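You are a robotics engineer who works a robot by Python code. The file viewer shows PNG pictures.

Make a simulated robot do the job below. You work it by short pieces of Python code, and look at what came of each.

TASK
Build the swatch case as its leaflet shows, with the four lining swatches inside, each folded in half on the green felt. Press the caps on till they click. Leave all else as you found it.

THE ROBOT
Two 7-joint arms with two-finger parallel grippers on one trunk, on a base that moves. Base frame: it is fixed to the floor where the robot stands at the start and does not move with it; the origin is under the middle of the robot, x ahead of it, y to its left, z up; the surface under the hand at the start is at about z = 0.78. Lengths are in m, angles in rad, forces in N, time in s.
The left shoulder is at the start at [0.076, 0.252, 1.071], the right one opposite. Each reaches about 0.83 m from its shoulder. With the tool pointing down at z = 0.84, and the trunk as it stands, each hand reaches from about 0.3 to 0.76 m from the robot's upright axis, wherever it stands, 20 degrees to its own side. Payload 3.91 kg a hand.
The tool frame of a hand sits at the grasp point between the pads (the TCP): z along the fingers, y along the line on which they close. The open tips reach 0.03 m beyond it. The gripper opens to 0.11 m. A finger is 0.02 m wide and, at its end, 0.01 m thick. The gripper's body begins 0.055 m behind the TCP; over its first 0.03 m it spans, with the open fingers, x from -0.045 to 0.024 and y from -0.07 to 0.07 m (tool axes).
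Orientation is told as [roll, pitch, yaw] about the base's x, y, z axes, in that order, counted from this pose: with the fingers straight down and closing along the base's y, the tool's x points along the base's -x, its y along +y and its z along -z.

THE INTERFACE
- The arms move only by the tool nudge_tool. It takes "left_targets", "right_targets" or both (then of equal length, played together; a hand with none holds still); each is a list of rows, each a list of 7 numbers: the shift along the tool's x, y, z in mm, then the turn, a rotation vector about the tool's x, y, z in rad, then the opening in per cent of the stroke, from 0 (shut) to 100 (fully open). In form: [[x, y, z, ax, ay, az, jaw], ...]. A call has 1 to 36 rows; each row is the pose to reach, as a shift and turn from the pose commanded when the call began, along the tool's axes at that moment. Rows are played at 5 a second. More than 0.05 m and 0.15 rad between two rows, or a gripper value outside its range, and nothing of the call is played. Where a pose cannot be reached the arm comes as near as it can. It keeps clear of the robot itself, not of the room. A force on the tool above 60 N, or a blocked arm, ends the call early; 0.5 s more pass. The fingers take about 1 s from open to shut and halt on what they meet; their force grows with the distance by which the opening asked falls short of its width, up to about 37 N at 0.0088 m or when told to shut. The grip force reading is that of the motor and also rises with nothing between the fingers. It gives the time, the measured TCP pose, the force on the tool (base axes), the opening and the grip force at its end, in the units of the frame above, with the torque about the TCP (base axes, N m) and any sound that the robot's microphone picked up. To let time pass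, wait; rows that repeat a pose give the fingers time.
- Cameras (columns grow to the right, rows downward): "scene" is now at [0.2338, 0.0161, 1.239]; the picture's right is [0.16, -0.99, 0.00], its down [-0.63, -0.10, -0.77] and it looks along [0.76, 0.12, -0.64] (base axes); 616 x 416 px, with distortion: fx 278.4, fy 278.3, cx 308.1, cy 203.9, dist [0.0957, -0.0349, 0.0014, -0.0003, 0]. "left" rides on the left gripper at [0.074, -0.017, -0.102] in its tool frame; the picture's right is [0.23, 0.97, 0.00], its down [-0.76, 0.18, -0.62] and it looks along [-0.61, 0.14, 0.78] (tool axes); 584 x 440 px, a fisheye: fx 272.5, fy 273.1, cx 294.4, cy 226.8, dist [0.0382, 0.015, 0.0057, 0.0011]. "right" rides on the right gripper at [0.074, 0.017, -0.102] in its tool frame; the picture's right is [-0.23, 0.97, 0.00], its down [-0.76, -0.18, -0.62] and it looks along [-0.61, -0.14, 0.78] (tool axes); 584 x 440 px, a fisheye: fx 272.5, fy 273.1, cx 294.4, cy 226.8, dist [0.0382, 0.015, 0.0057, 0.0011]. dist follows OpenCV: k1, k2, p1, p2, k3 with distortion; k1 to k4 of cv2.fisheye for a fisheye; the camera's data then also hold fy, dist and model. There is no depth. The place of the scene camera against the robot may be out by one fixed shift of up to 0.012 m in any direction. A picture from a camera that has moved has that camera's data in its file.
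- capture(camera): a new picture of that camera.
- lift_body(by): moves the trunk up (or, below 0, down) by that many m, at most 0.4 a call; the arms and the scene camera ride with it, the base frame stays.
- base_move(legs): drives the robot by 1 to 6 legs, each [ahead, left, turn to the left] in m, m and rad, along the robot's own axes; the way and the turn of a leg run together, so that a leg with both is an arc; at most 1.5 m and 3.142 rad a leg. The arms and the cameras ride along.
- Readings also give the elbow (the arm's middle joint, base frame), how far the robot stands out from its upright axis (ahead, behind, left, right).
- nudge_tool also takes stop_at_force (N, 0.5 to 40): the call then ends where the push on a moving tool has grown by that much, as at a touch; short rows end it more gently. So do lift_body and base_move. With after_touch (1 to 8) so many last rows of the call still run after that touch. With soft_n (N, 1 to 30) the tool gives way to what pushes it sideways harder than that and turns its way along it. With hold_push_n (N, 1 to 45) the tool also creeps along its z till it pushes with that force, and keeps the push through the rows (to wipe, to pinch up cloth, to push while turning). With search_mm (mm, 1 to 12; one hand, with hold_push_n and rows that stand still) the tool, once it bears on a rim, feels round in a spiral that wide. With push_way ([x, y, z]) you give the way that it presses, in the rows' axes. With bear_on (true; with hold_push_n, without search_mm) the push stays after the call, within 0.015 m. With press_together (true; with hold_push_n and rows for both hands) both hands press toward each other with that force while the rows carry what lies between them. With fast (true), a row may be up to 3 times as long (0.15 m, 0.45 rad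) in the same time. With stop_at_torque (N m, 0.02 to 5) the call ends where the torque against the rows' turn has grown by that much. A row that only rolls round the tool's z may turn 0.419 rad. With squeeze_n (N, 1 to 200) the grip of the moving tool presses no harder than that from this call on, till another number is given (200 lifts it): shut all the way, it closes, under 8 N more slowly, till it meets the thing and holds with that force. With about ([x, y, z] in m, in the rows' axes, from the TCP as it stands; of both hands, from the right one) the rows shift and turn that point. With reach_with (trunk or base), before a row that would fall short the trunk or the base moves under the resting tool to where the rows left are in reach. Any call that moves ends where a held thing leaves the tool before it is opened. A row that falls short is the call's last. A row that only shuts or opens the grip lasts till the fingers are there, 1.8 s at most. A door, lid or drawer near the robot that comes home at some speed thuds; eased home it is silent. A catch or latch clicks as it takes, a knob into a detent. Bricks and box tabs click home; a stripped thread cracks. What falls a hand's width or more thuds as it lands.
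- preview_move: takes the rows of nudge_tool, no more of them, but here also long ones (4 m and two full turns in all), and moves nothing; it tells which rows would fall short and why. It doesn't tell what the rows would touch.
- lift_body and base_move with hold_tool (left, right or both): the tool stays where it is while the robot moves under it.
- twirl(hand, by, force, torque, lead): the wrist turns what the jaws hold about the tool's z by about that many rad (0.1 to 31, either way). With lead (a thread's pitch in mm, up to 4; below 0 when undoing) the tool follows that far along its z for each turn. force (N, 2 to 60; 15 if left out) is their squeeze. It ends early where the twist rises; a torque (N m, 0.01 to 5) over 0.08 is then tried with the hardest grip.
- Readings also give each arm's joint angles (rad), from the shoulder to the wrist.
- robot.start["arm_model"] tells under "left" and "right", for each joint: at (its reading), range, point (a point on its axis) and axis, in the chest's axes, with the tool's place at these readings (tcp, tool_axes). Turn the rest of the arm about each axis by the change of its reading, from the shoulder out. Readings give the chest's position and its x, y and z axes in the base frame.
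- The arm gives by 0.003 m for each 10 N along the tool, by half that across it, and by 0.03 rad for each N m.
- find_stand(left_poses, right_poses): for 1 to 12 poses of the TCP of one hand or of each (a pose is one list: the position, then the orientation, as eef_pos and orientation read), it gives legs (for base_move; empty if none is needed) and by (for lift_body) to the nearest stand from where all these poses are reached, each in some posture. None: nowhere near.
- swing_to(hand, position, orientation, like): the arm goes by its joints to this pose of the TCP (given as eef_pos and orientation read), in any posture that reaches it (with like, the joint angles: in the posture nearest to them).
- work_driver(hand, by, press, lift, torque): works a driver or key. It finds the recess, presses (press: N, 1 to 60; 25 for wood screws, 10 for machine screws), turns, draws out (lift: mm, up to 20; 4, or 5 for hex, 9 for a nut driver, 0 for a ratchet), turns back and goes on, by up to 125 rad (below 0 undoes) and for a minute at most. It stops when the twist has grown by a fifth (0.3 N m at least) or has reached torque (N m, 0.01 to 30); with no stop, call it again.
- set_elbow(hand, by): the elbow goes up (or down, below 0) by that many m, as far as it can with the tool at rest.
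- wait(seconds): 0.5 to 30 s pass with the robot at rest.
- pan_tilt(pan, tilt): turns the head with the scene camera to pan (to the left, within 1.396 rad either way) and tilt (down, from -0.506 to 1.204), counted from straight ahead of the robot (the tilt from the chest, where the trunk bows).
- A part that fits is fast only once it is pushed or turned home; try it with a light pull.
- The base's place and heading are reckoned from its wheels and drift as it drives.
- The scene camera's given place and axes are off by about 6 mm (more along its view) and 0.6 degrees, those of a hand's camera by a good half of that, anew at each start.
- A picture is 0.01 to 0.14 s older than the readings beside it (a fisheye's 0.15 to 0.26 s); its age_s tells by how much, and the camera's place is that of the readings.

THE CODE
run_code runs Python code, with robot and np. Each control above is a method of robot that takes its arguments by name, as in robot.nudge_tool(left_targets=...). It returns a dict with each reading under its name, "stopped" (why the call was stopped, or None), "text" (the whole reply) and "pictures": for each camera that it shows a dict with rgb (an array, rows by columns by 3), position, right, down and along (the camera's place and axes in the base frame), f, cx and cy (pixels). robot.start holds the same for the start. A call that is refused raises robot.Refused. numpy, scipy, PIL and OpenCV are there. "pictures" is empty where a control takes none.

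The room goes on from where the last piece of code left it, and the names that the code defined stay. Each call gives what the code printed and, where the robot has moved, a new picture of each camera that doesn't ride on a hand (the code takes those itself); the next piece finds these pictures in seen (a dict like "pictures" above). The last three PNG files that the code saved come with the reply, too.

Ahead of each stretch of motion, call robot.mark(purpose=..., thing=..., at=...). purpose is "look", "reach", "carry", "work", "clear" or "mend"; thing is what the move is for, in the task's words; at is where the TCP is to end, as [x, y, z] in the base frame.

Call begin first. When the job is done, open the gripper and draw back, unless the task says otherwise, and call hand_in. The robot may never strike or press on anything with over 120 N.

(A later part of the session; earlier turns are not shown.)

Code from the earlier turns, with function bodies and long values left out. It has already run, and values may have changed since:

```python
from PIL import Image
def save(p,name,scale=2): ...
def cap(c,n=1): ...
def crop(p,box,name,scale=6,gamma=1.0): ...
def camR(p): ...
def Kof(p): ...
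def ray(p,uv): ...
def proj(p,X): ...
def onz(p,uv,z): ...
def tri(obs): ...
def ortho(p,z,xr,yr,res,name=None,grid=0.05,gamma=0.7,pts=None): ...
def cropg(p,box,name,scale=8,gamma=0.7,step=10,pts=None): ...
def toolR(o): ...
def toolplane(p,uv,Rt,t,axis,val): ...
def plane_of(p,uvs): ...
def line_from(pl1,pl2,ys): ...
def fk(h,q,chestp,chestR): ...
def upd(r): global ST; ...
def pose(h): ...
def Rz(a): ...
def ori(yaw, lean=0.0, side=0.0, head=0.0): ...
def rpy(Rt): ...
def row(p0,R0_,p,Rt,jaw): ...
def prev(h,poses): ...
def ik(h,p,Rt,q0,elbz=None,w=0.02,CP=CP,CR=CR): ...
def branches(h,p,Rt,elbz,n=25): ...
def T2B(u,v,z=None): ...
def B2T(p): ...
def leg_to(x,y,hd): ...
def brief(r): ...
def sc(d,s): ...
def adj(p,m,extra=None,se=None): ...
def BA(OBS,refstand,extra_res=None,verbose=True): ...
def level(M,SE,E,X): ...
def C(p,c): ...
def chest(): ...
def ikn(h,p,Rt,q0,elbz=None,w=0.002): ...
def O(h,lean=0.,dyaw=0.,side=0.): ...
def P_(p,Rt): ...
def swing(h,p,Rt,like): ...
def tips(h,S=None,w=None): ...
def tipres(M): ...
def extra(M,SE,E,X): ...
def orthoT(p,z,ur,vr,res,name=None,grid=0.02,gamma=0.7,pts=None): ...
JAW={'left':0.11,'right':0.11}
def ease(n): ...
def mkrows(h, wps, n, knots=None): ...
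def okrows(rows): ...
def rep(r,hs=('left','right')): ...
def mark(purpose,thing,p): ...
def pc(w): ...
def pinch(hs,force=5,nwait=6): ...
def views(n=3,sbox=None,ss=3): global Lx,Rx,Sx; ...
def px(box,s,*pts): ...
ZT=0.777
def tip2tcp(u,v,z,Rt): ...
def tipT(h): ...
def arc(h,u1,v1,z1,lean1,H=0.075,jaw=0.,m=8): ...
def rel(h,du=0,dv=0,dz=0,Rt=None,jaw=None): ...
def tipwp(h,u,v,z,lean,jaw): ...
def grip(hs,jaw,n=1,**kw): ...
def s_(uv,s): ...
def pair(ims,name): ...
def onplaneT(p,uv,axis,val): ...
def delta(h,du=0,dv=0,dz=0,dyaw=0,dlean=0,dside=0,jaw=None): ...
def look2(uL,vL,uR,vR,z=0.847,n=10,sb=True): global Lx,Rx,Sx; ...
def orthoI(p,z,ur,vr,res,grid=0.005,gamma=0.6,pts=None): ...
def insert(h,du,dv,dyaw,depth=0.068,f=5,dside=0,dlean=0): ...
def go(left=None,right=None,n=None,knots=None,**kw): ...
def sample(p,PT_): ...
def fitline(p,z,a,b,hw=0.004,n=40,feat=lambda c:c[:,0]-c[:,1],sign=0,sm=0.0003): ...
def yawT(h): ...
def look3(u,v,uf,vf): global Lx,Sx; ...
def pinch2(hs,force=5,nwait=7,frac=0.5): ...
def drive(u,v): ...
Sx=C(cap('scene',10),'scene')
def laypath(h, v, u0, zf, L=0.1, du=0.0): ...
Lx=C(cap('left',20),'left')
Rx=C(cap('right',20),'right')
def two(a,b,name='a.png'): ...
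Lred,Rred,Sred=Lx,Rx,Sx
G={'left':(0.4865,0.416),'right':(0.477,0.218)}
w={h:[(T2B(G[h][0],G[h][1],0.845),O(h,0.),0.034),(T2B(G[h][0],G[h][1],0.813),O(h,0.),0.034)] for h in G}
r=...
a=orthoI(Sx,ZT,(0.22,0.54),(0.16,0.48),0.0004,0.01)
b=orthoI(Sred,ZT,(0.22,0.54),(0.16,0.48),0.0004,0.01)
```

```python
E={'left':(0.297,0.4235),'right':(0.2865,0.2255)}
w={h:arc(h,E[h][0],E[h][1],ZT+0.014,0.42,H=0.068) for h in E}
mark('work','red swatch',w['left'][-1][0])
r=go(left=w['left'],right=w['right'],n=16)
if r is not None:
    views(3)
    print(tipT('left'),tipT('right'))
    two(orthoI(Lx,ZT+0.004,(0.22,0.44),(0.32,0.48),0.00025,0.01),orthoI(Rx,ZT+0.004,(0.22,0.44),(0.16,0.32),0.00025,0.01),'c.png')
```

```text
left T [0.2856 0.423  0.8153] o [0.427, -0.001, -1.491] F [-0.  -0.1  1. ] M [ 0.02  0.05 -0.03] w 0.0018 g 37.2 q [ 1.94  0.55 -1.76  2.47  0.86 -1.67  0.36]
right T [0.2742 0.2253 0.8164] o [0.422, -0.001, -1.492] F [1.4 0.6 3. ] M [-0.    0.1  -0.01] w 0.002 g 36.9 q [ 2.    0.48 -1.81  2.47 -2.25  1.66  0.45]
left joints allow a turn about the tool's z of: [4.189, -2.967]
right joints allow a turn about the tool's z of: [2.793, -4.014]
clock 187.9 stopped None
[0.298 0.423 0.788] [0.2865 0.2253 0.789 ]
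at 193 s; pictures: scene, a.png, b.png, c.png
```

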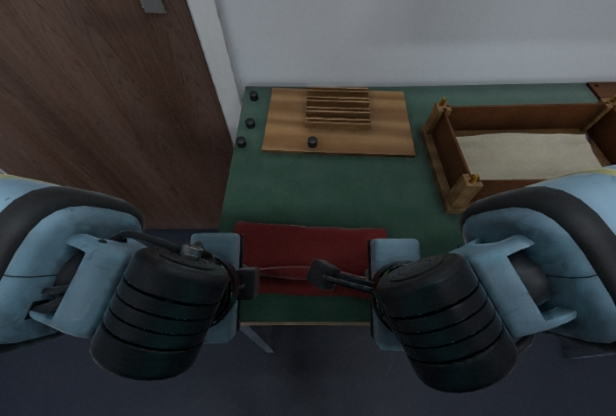

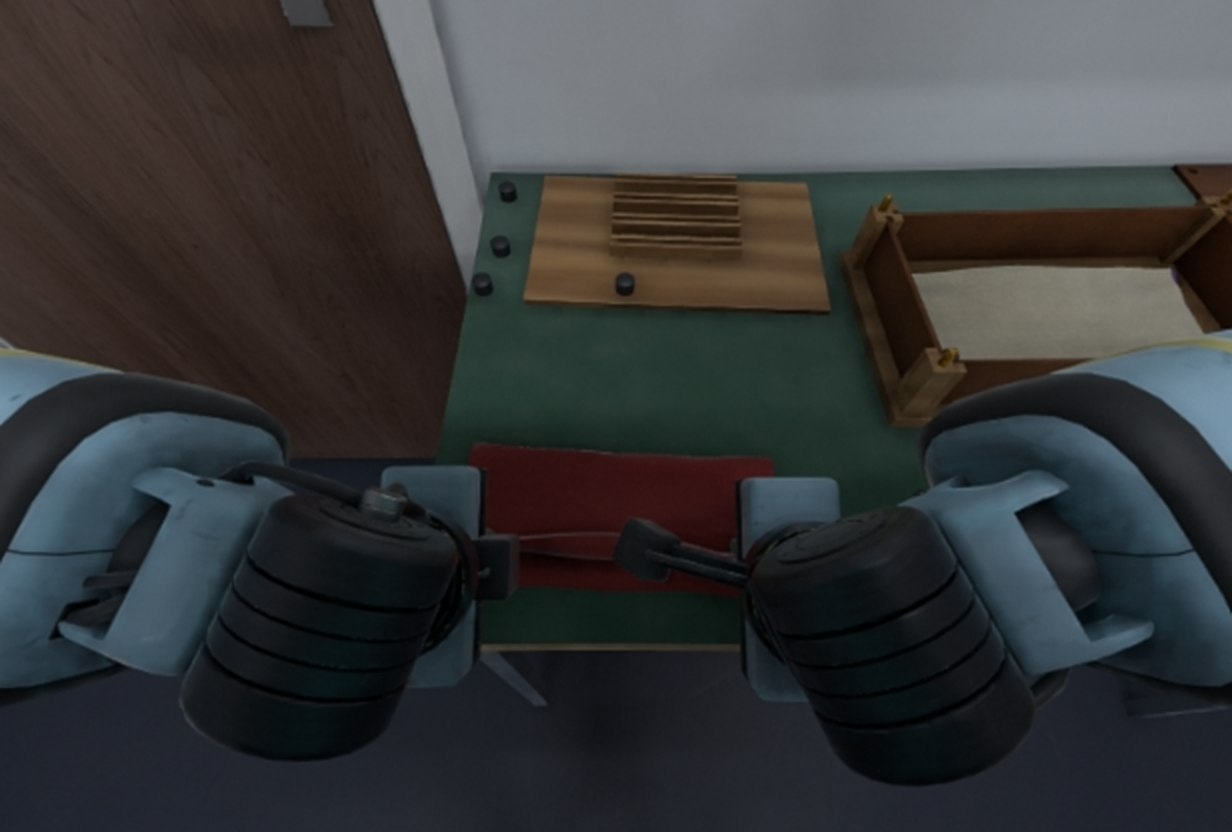

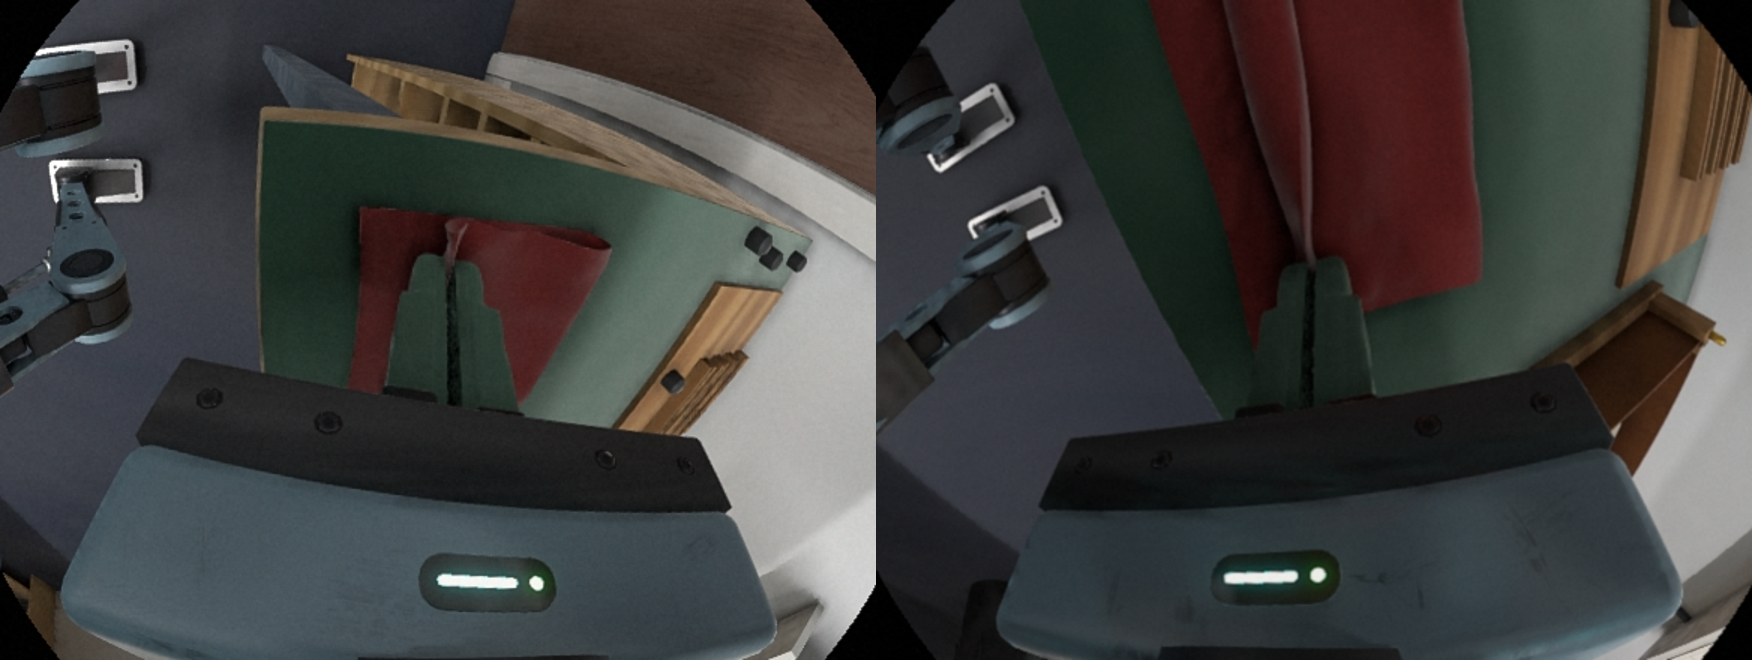

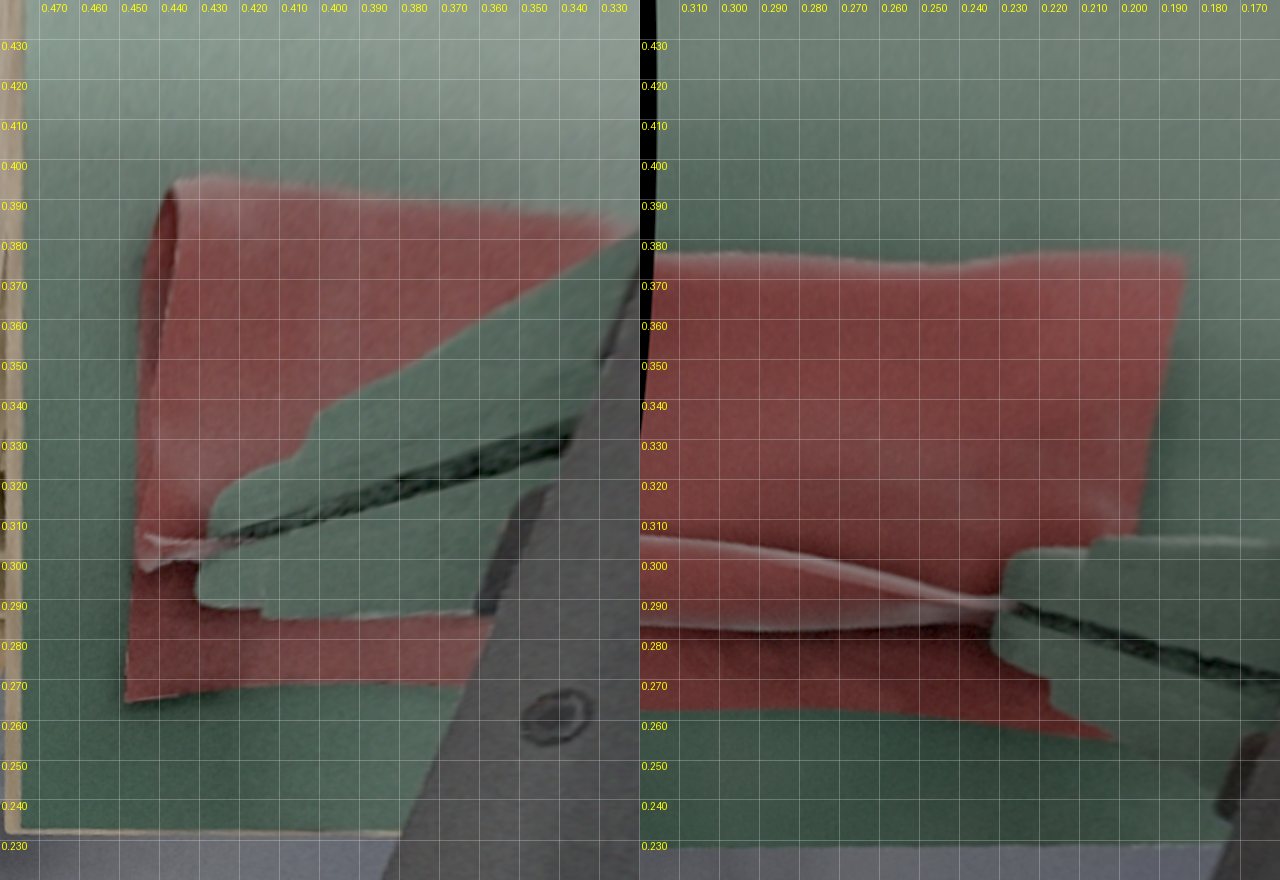

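```python
w={}
for h in E:
    t=tipT(h)
    w[h]=[tipwp(h,t[0]-0.006,t[1],0.7915,0.36,0.012),tipwp(h,t[0]-0.016,t[1],0.7925,0.25,0.032)]
mark('clear','red swatch',w['left'][-1][0])
r=go(left=w['left'],right=w['right'],n=5)
if r is not None:
    views(3)
    print(tipT('left'),tipT('right'))
    two(orthoI(Lx,ZT+0.004,(0.22,0.44),(0.32,0.48),0.00025,0.01),orthoI(Rx,ZT+0.004,(0.22,0.44),(0.16,0.32),0.00025,0.01),'c.png')
```

```text
left T [0.2751 0.4229 0.8217] o [0.242, -0.001, -1.498] F [ 0.3 -0.1 -0.2] M [ 0.04  0.03 -0.01] w 0.0319 g 0.1 q [ 1.95  0.58 -1.67  2.42  1.09 -1.62  0.28]
right T [0.2638 0.2246 0.821 ] o [0.253, -0.005, -1.49] F [0.3 0.3 0.2] M [-0.03  0.05  0.  ] w 0.0319 g 0.0 q [ 2.    0.51 -1.73  2.43 -2.04  1.61  0.37]
left joints allow a turn about the tool's z of: [3.84, -2.967]
right joints allow a turn about the tool's z of: [2.793, -3.84]
clock 194.8 stopped None
[0.2823 0.4229 0.7926] [0.2713 0.2245 0.792 ]
at 195 s; pictures: scene, a.png, b.png, c.png
```

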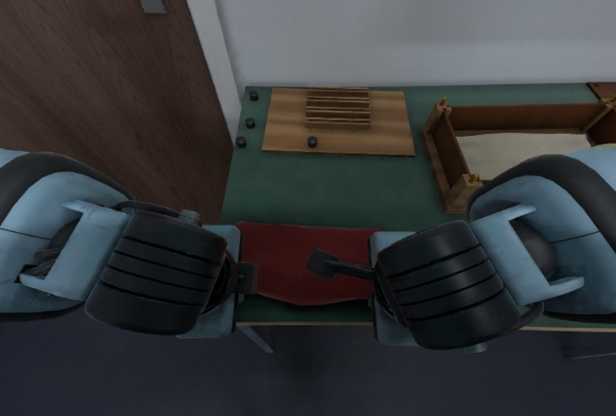

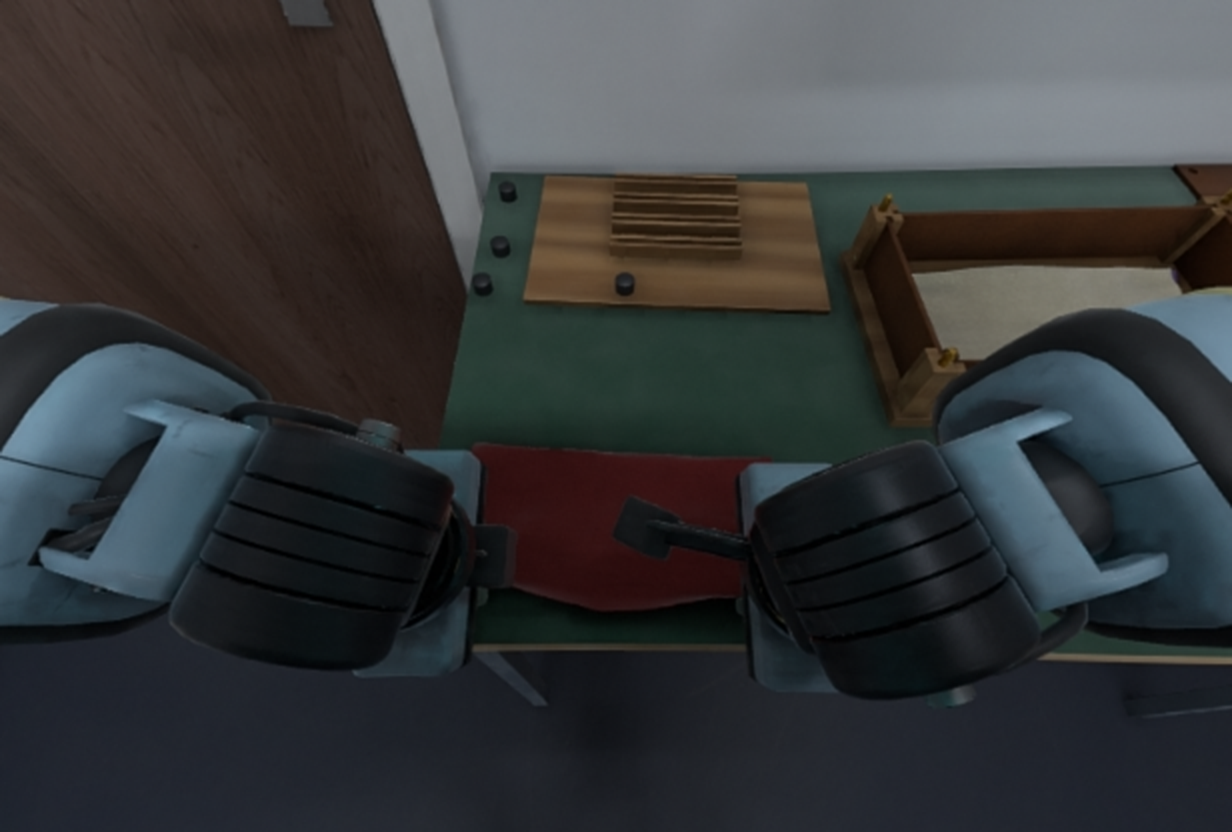

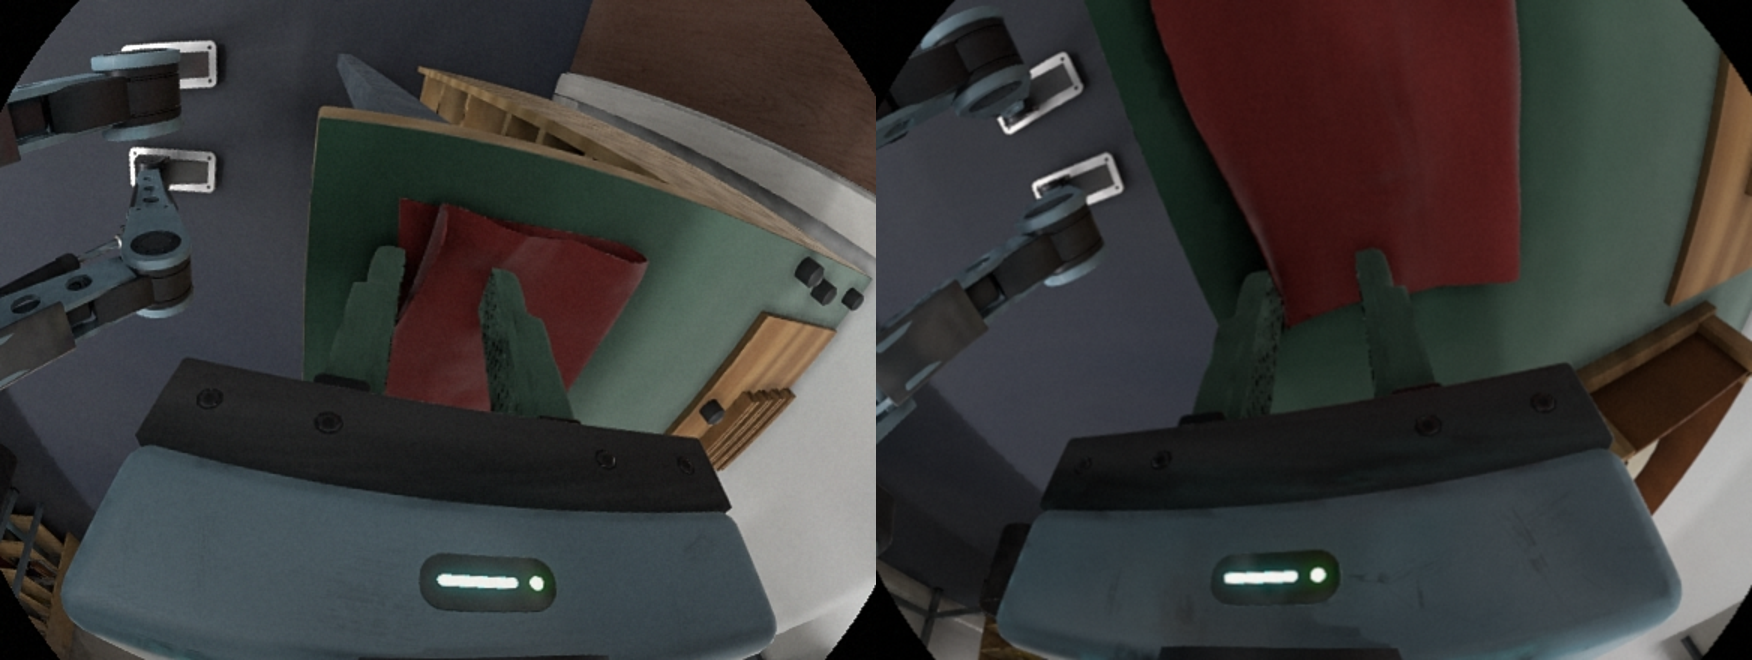

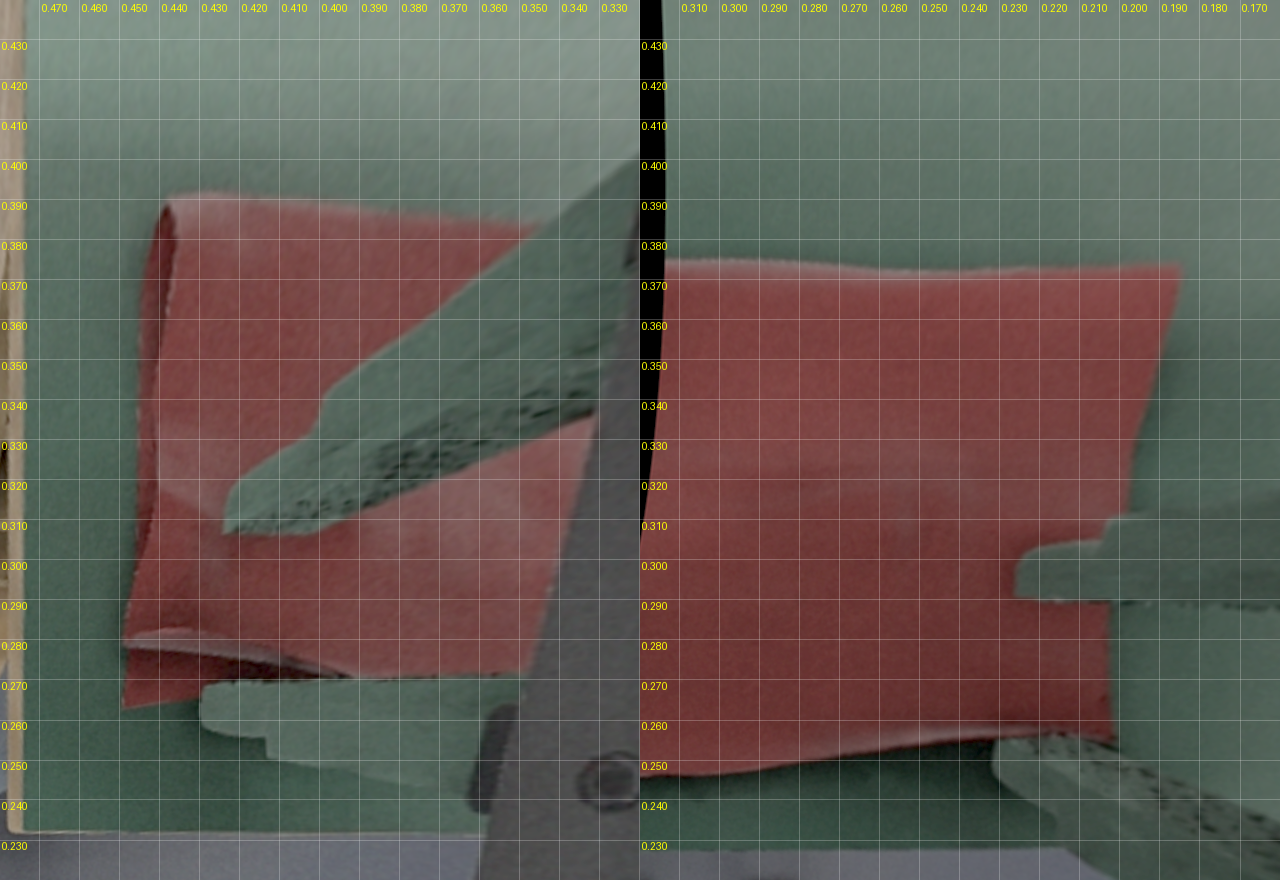

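```python
w={}
HV={'left':(0.368,0.415),'right':(0.352,0.215)}
for h in E:
    t=tipT(h)
    w[h]=[tipwp(h,t[0]-0.009,t[1],0.786,0.10,0.028),tipwp(h,t[0]-0.030,t[1],0.7835,0.02,0.024),tipwp(h,t[0]-0.030,t[1],0.812,0.02,0.024),tipwp(h,t[0]+0.02,(t[1]+HV[h][1])/2,0.845,0.0,0.03),tipwp(h,*HV[h],0.845,0.0,0.03)]
mark('work','red swatch',w['left'][-1][0])
r=go(left=w['left'],right=w['right'],n=13,knots=[0,.17,.38,.56,.78,1])
if r is not None:
    upd(robot.wait(seconds=1.5))
    views(3)
    print(tipT('left'),tipT('right'))
    two(orthoI(Lx,ZT+0.004,(0.22,0.44),(0.32,0.48),0.00025,0.01),orthoI(Rx,ZT+0.004,(0.22,0.44),(0.16,0.32),0.00025,0.01),'c.png')
```

```text
left T [0.3671 0.4157 0.8748] o [0.007, 0.004, -1.487] F [ 0.3 -0.1  0. ] M [0.02 0.06 0.  ] w 0.0299 g 0.1 q [ 2.04  0.54 -1.5   1.99  1.51 -1.63 -0.12]
right T [0.3523 0.2143 0.875 ] o [-0.005, 0.003, -1.498] F [0. 0. 0.] M [-0.   -0.01  0.01] w 0.0299 g 0.1 q [ 2.07  0.57 -1.54  2.04 -1.6   1.59 -0.1 ]
left joints allow a turn about the tool's z of: [2.793, -3.142]
right joints allow a turn about the tool's z of: [2.967, -2.793]
clock 197.9 stopped None
[0.3676 0.4159 0.8447] [0.352  0.2146 0.845 ]
at 199 s; pictures: scene, a.png, b.png, c.png
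```

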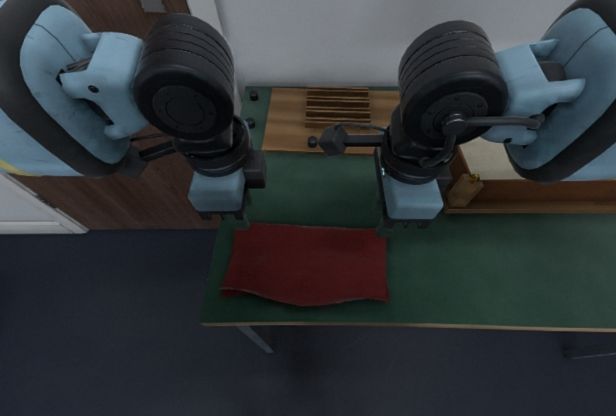

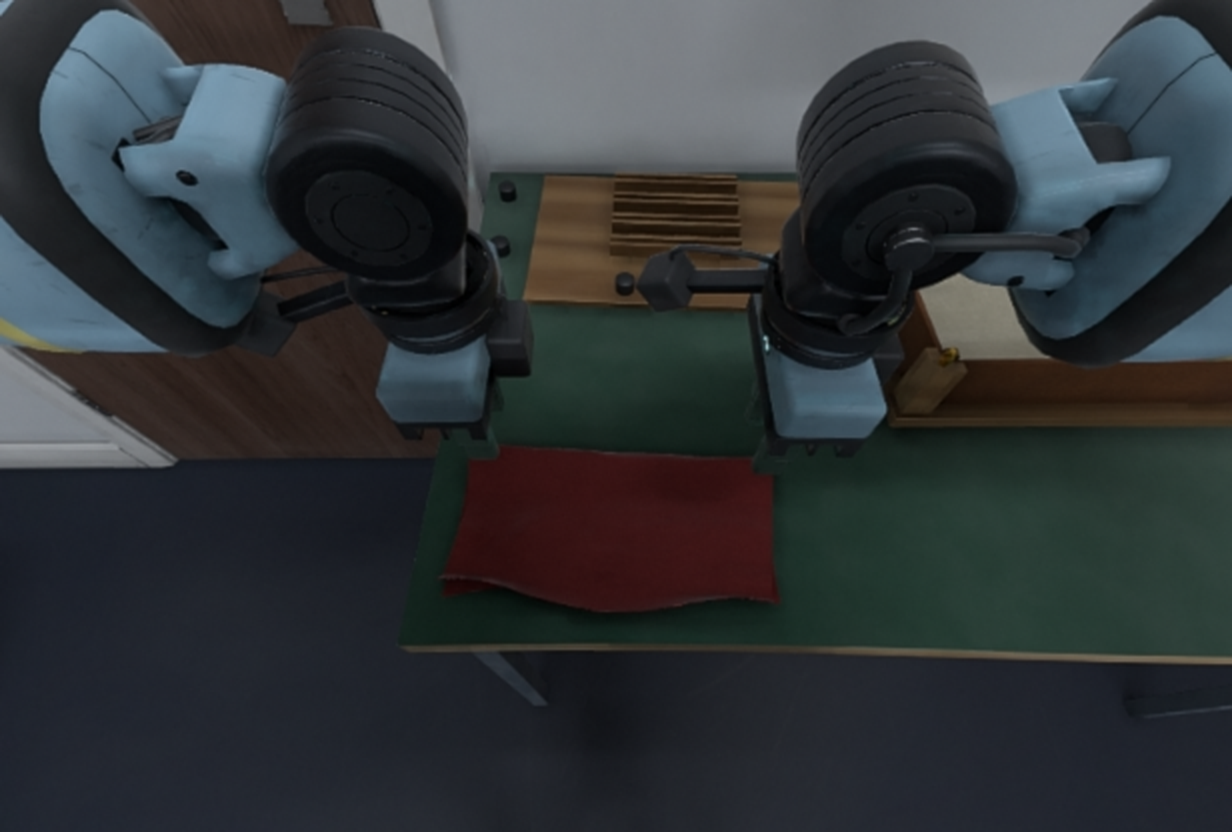

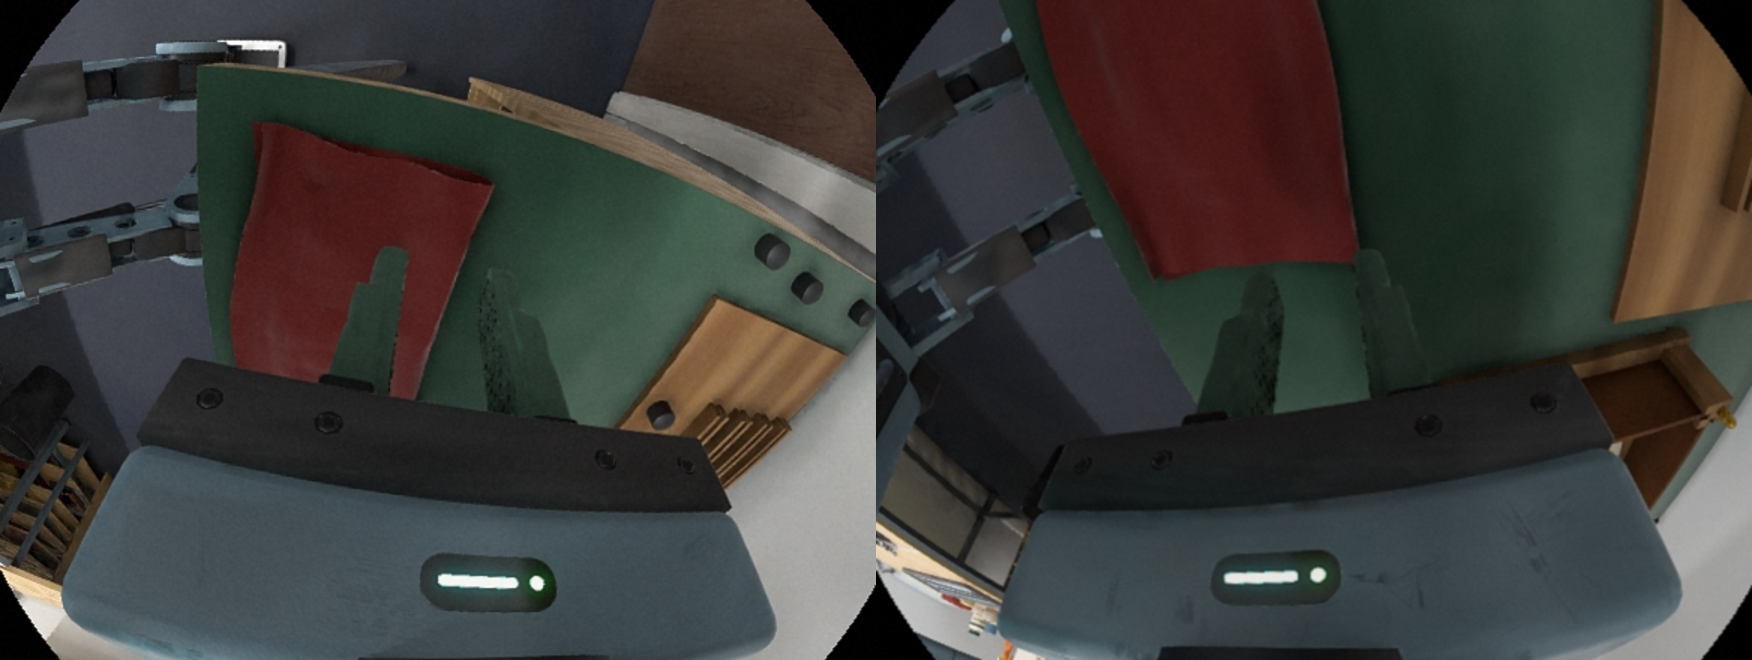

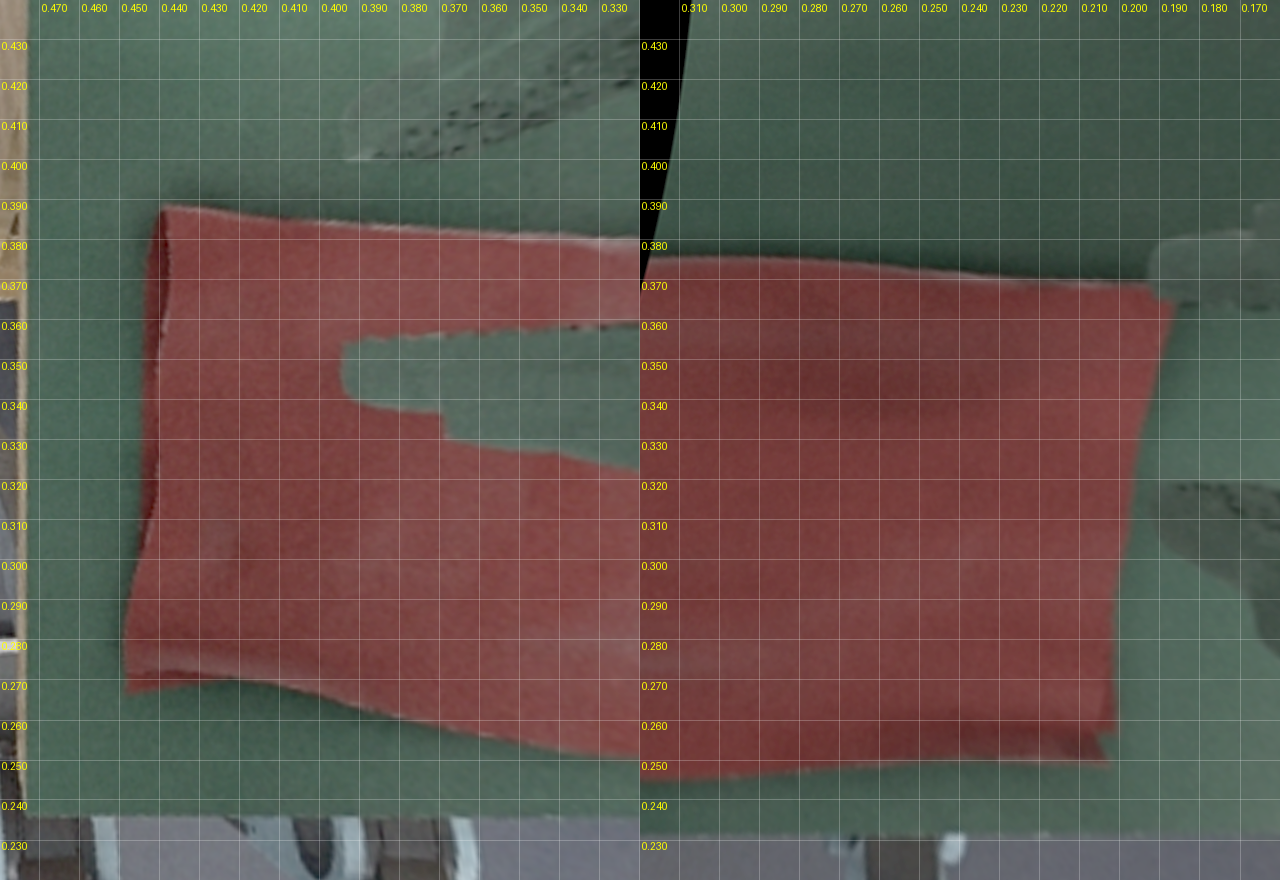

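```python
def pinch3(hs,force=5,nwait=6,frac=0.45):
    args={}
    for h in hs:
        w=JAW[h]; sgn=np.sign(B2T(pose(h)[1][:,1])[0])
        rows=[[0,0,0,0,0,0,pc(w)]]*nwait
        for s,j in ((0.27,w*0.73),(0.53,0.014),(0.85,0.),(1.0,0.),(1.0,0.)): rows.append([0,float(-sgn*w*frac*s*1000),0,0,0,0,pc(j)])
        args[h+'_targets']=rows
    r=upd(robot.nudge_tool(**args,hold_push_n=force))
    for h in hs: JAW[h]=0.
    rep(r,hs); return r
G={'left':(0.3735,0.414),'right':(0.3575,0.214)}
w={h:[(T2B(G[h][0],G[h][1],0.840),O(h,0.),0.03),(T2B(G[h][0],G[h][1],0.815),O(h,0.),0.03)] for h in G}
mark('reach','red swatch',w['left'][-1][0])
r=go(left=w['left'],right=w['right'],n=5)
if r is not None:
    r=pinch3(['left','right'])
    views(3)
```

```text
left T [0.3733 0.4133 0.8155] o [-0.002, -0.003, -1.497] F [ 0.1 -0.3  0.1] M [0.05 0.03 0.01] w 0.0299 g 0.0 q [ 1.96  0.53 -1.58  1.94  1.4  -1.53 -0.16]
right T [0.357  0.214  0.8142] o [0.003, -0.003, -1.497] F [ 0.3 -0.5  0.1] M [0.08 0.03 0.01] w 0.0299 g 0.1 q [ 1.99  0.56 -1.63  2.01 -1.74  1.5  -0.11]
left joints allow a turn about the tool's z of: [2.793, -3.142]
right joints allow a turn about the tool's z of: [3.142, -2.793]
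clock 200.8 stopped None
left T [0.3609 0.4132 0.8085] o [0.002, -0.005, -1.498] F [ 2.6 -2.   4.8] M [ 0.02  0.01 -0.01] w 0.0083 g 18.0 q [ 1.94  0.54 -1.59  1.98  1.38 -1.52 -0.13]
right T [0.345  0.2151 0.8099] o [0.008, 0.002, -1.497] F [1.9 1.9 4.7] M [ 0.04 -0.06  0.  ] w 0.0023 g 15.4 q [ 1.97  0.57 -1.64  2.05 -1.76  1.5  -0.08]
left joints allow a turn about the tool's z of: [2.793, -3.316]
right joints allow a turn about the tool's z of: [3.142, -2.967]
clock 203.3 stopped None
at 203 s; pictures: scene, a.png, b.png
```

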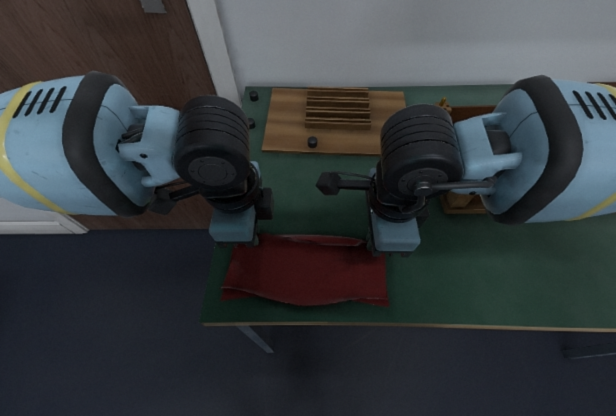

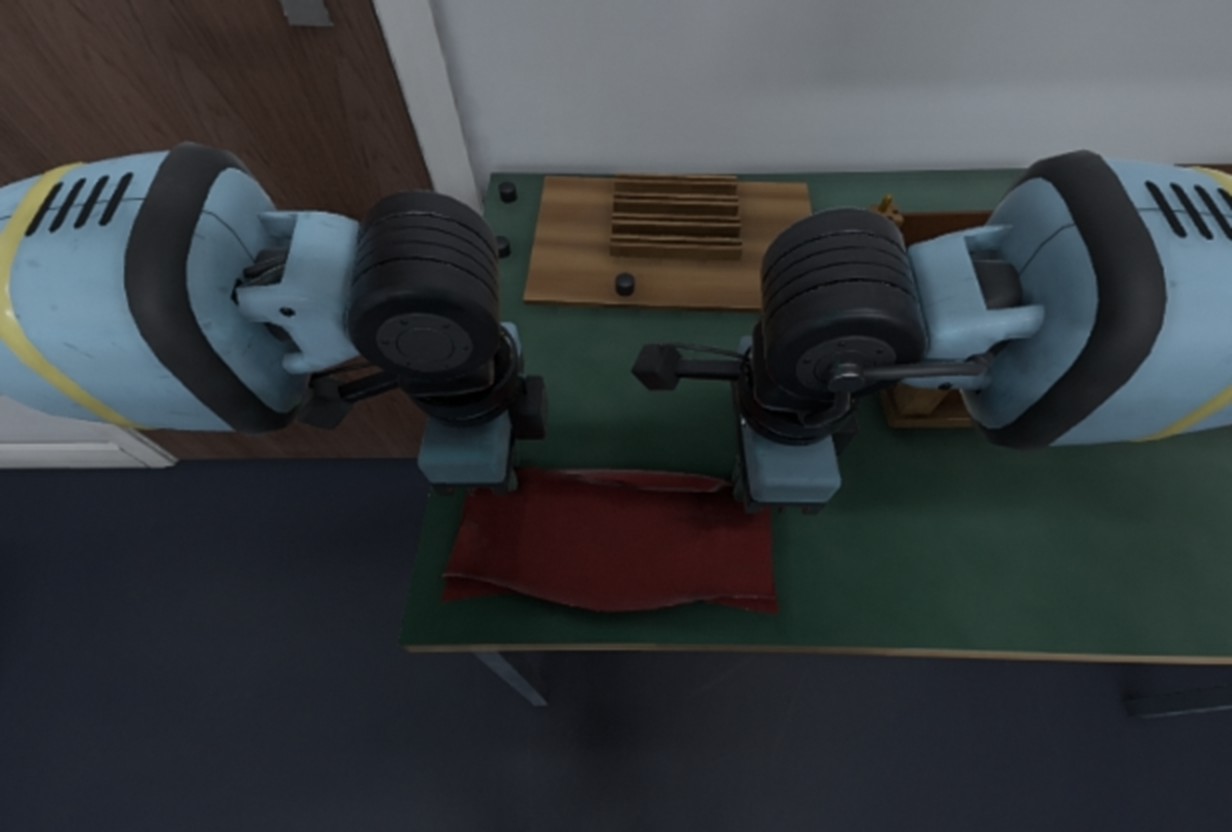

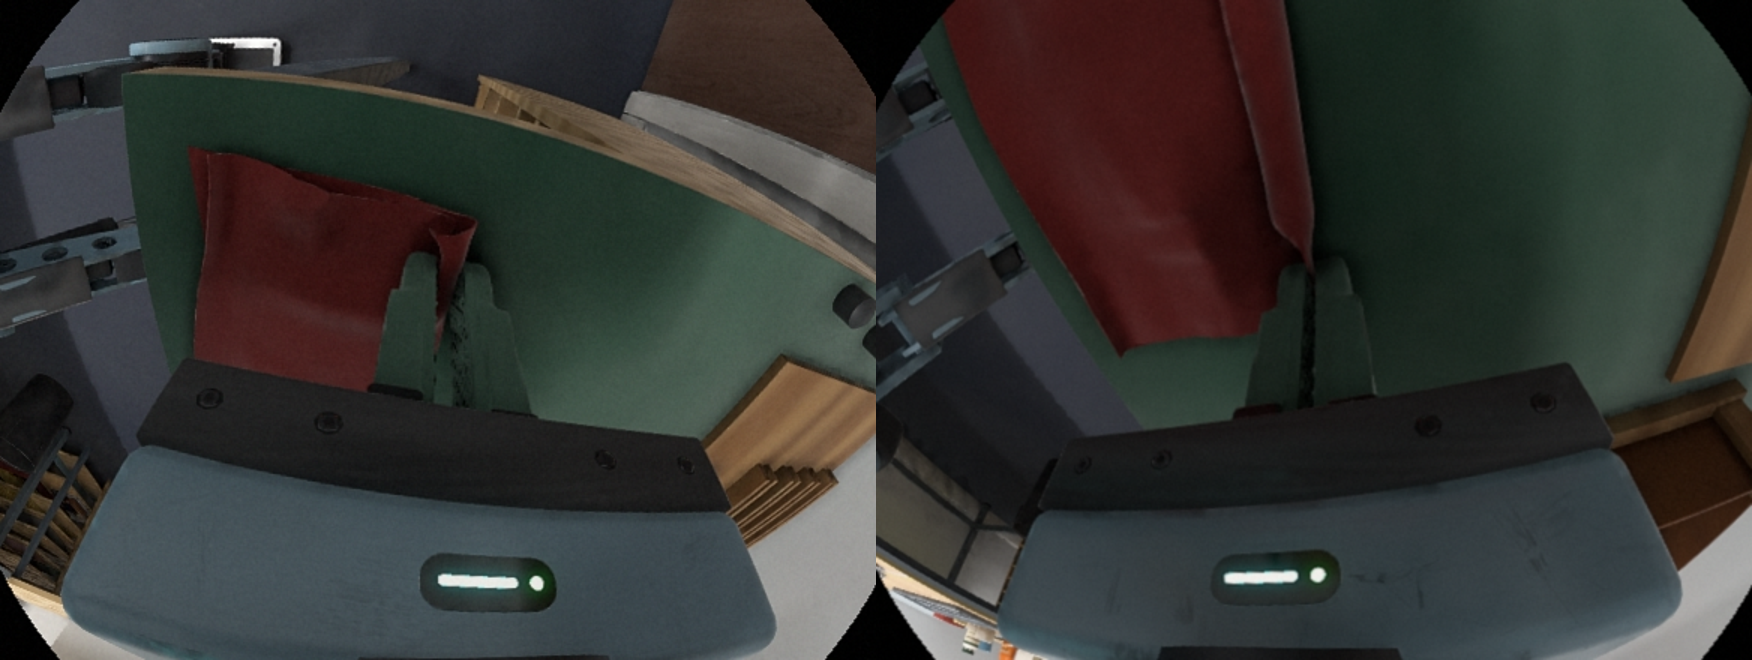

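```python
mark('mend','red swatch',pose('left')[0])
r=upd(robot.nudge_tool(left_targets=[[0,0,0,0,0,0,pc(0.0125)],[0,0,0,0,0,0,0],[0,0,0,0,0,0,0]],squeeze_n=200)); rep(r)
views(3)
```

```text
left T [0.3607 0.4129 0.8099] o [0.002, -0.005, -1.498] F [-0.2 -1.2  1.5] M [0.04 0.04 0.02] w 0.0038 g 3.8 q [ 1.94  0.54 -1.59  1.98  1.38 -1.53 -0.13]
right T [0.3448 0.2149 0.8099] o [0.007, 0.002, -1.497] F [1.6 1.2 4.8] M [ 0.06 -0.05  0.  ] w 0.0023 g 15.5 q [ 1.97  0.57 -1.64  2.05 -1.76  1.5  -0.08]
left_mean force: [0.04, -1.14, 1.32]
right_mean force: [1.53, 1.31, 4.8]
left joints allow a turn about the tool's z of: [2.793, -3.316]
clock 209.8 stopped None
at 210 s; pictures: scene, a.png, b.png
```

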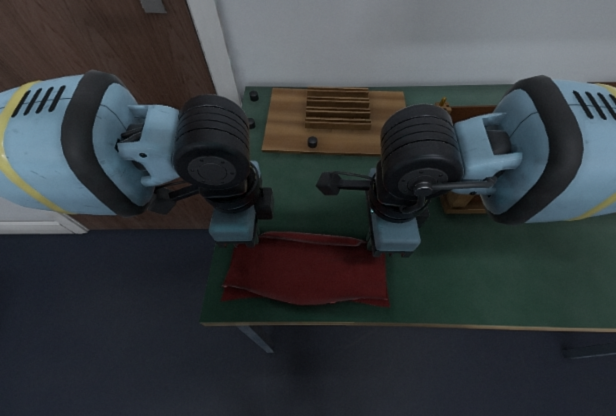

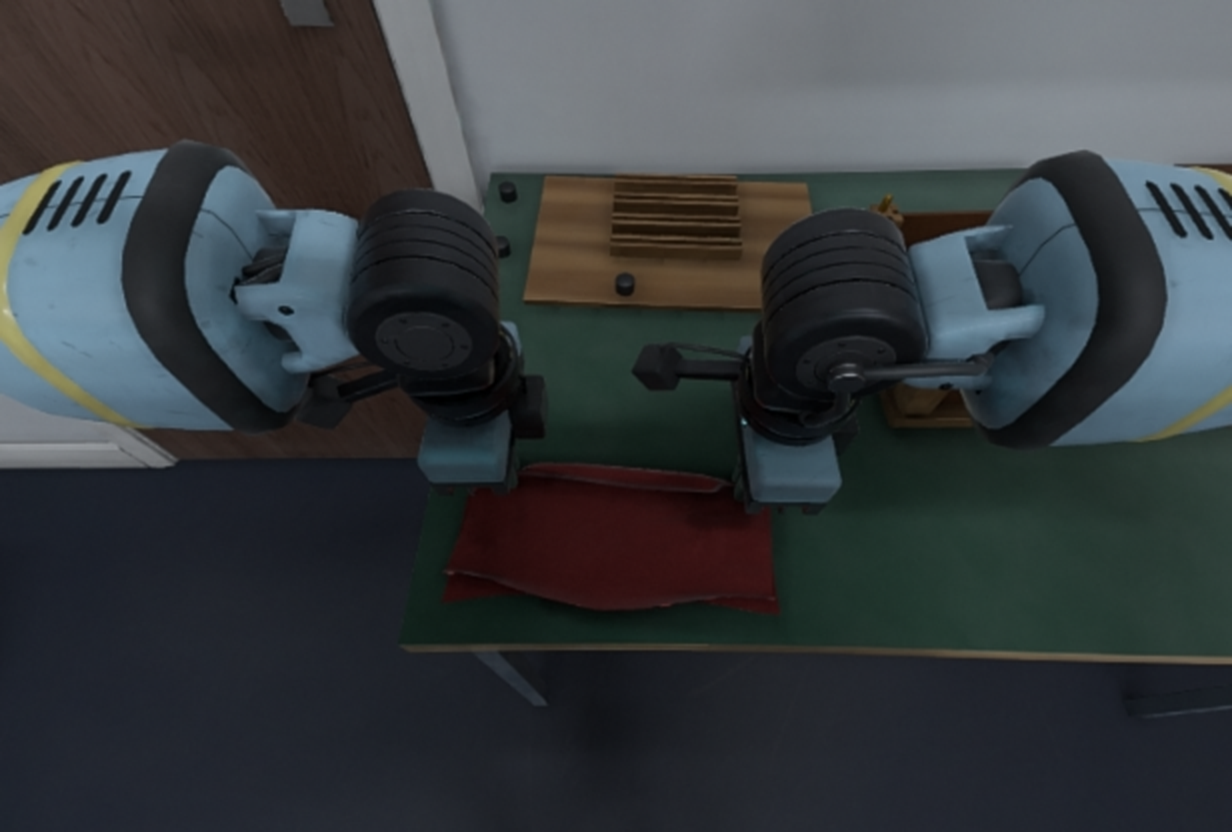

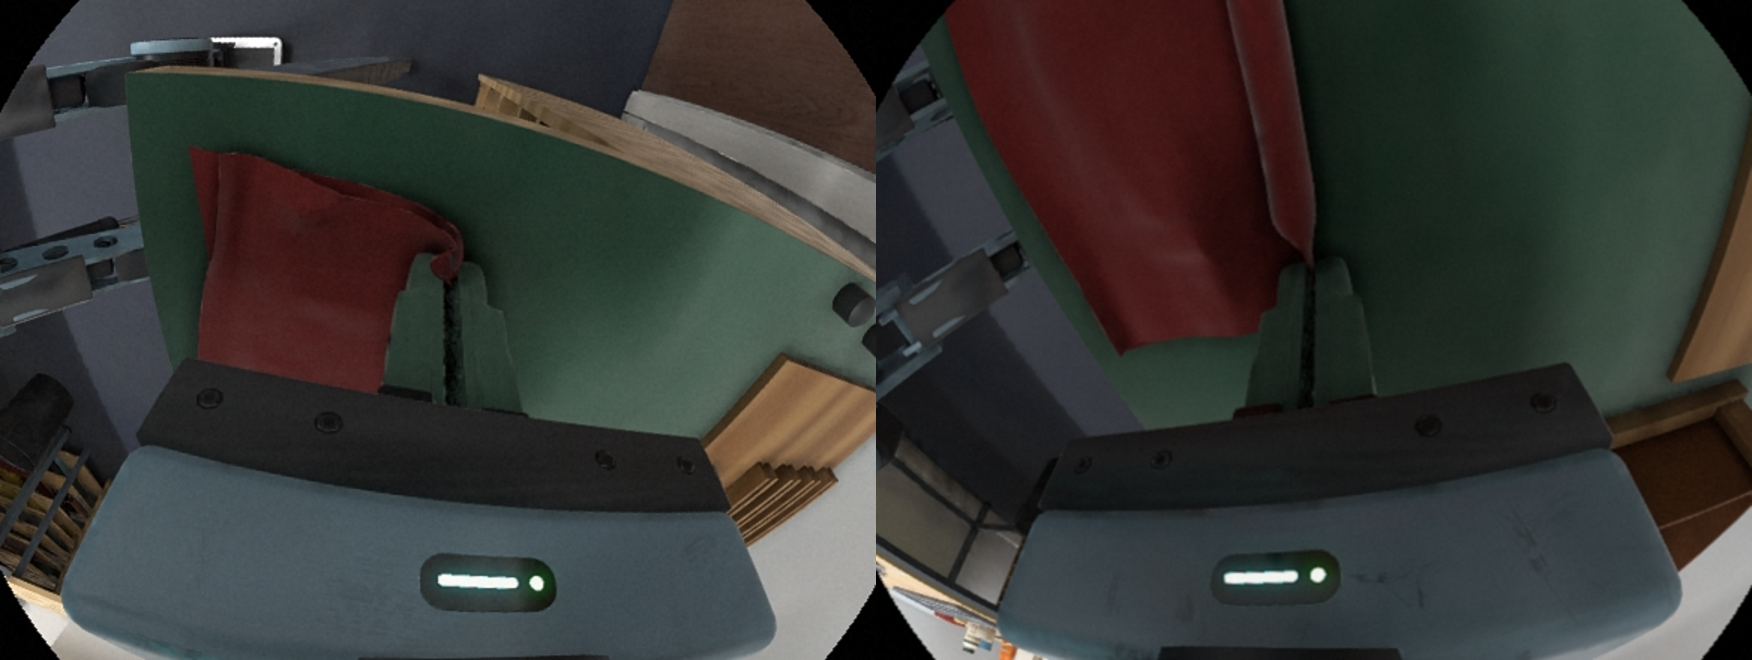

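```python
w={}
for h in G:
    t=tipT(h)
    w[h]=[tipwp(h,t[0],t[1],0.812,0.0,0.)]
mark('carry','red swatch',w['left'][-1][0])
r=go(left=w['left'],right=w['right'],n=4)
views(3)
two(cropg(Lx,(230,100,360,220),None,5),cropg(Rx,(220,100,350,220),None,5),'c.png')
```

```text
left T [0.3595 0.4137 0.8383] o [-0.007, 0.002, -1.5] F [ 0.3 -0.6 -0.1] M [0.01 0.05 0.01] w 0.002 g 36.7 q [ 1.98  0.54 -1.55  1.99  1.44 -1.58 -0.12]
right T [0.3438 0.2148 0.8392] o [-0.005, -0.002, -1.497] F [-0.5  0.6 -0.1] M [ 0.   -0.07  0.01] w 0.0022 g 15.3 q [ 2.02  0.57 -1.59  2.06 -1.68  1.55 -0.07]
left joints allow a turn about the tool's z of: [2.793, -3.142]
right joints allow a turn about the tool's z of: [3.142, -2.793]
clock 211.1 stopped None
at 211 s; pictures: scene, a.png, b.png, c.png
```

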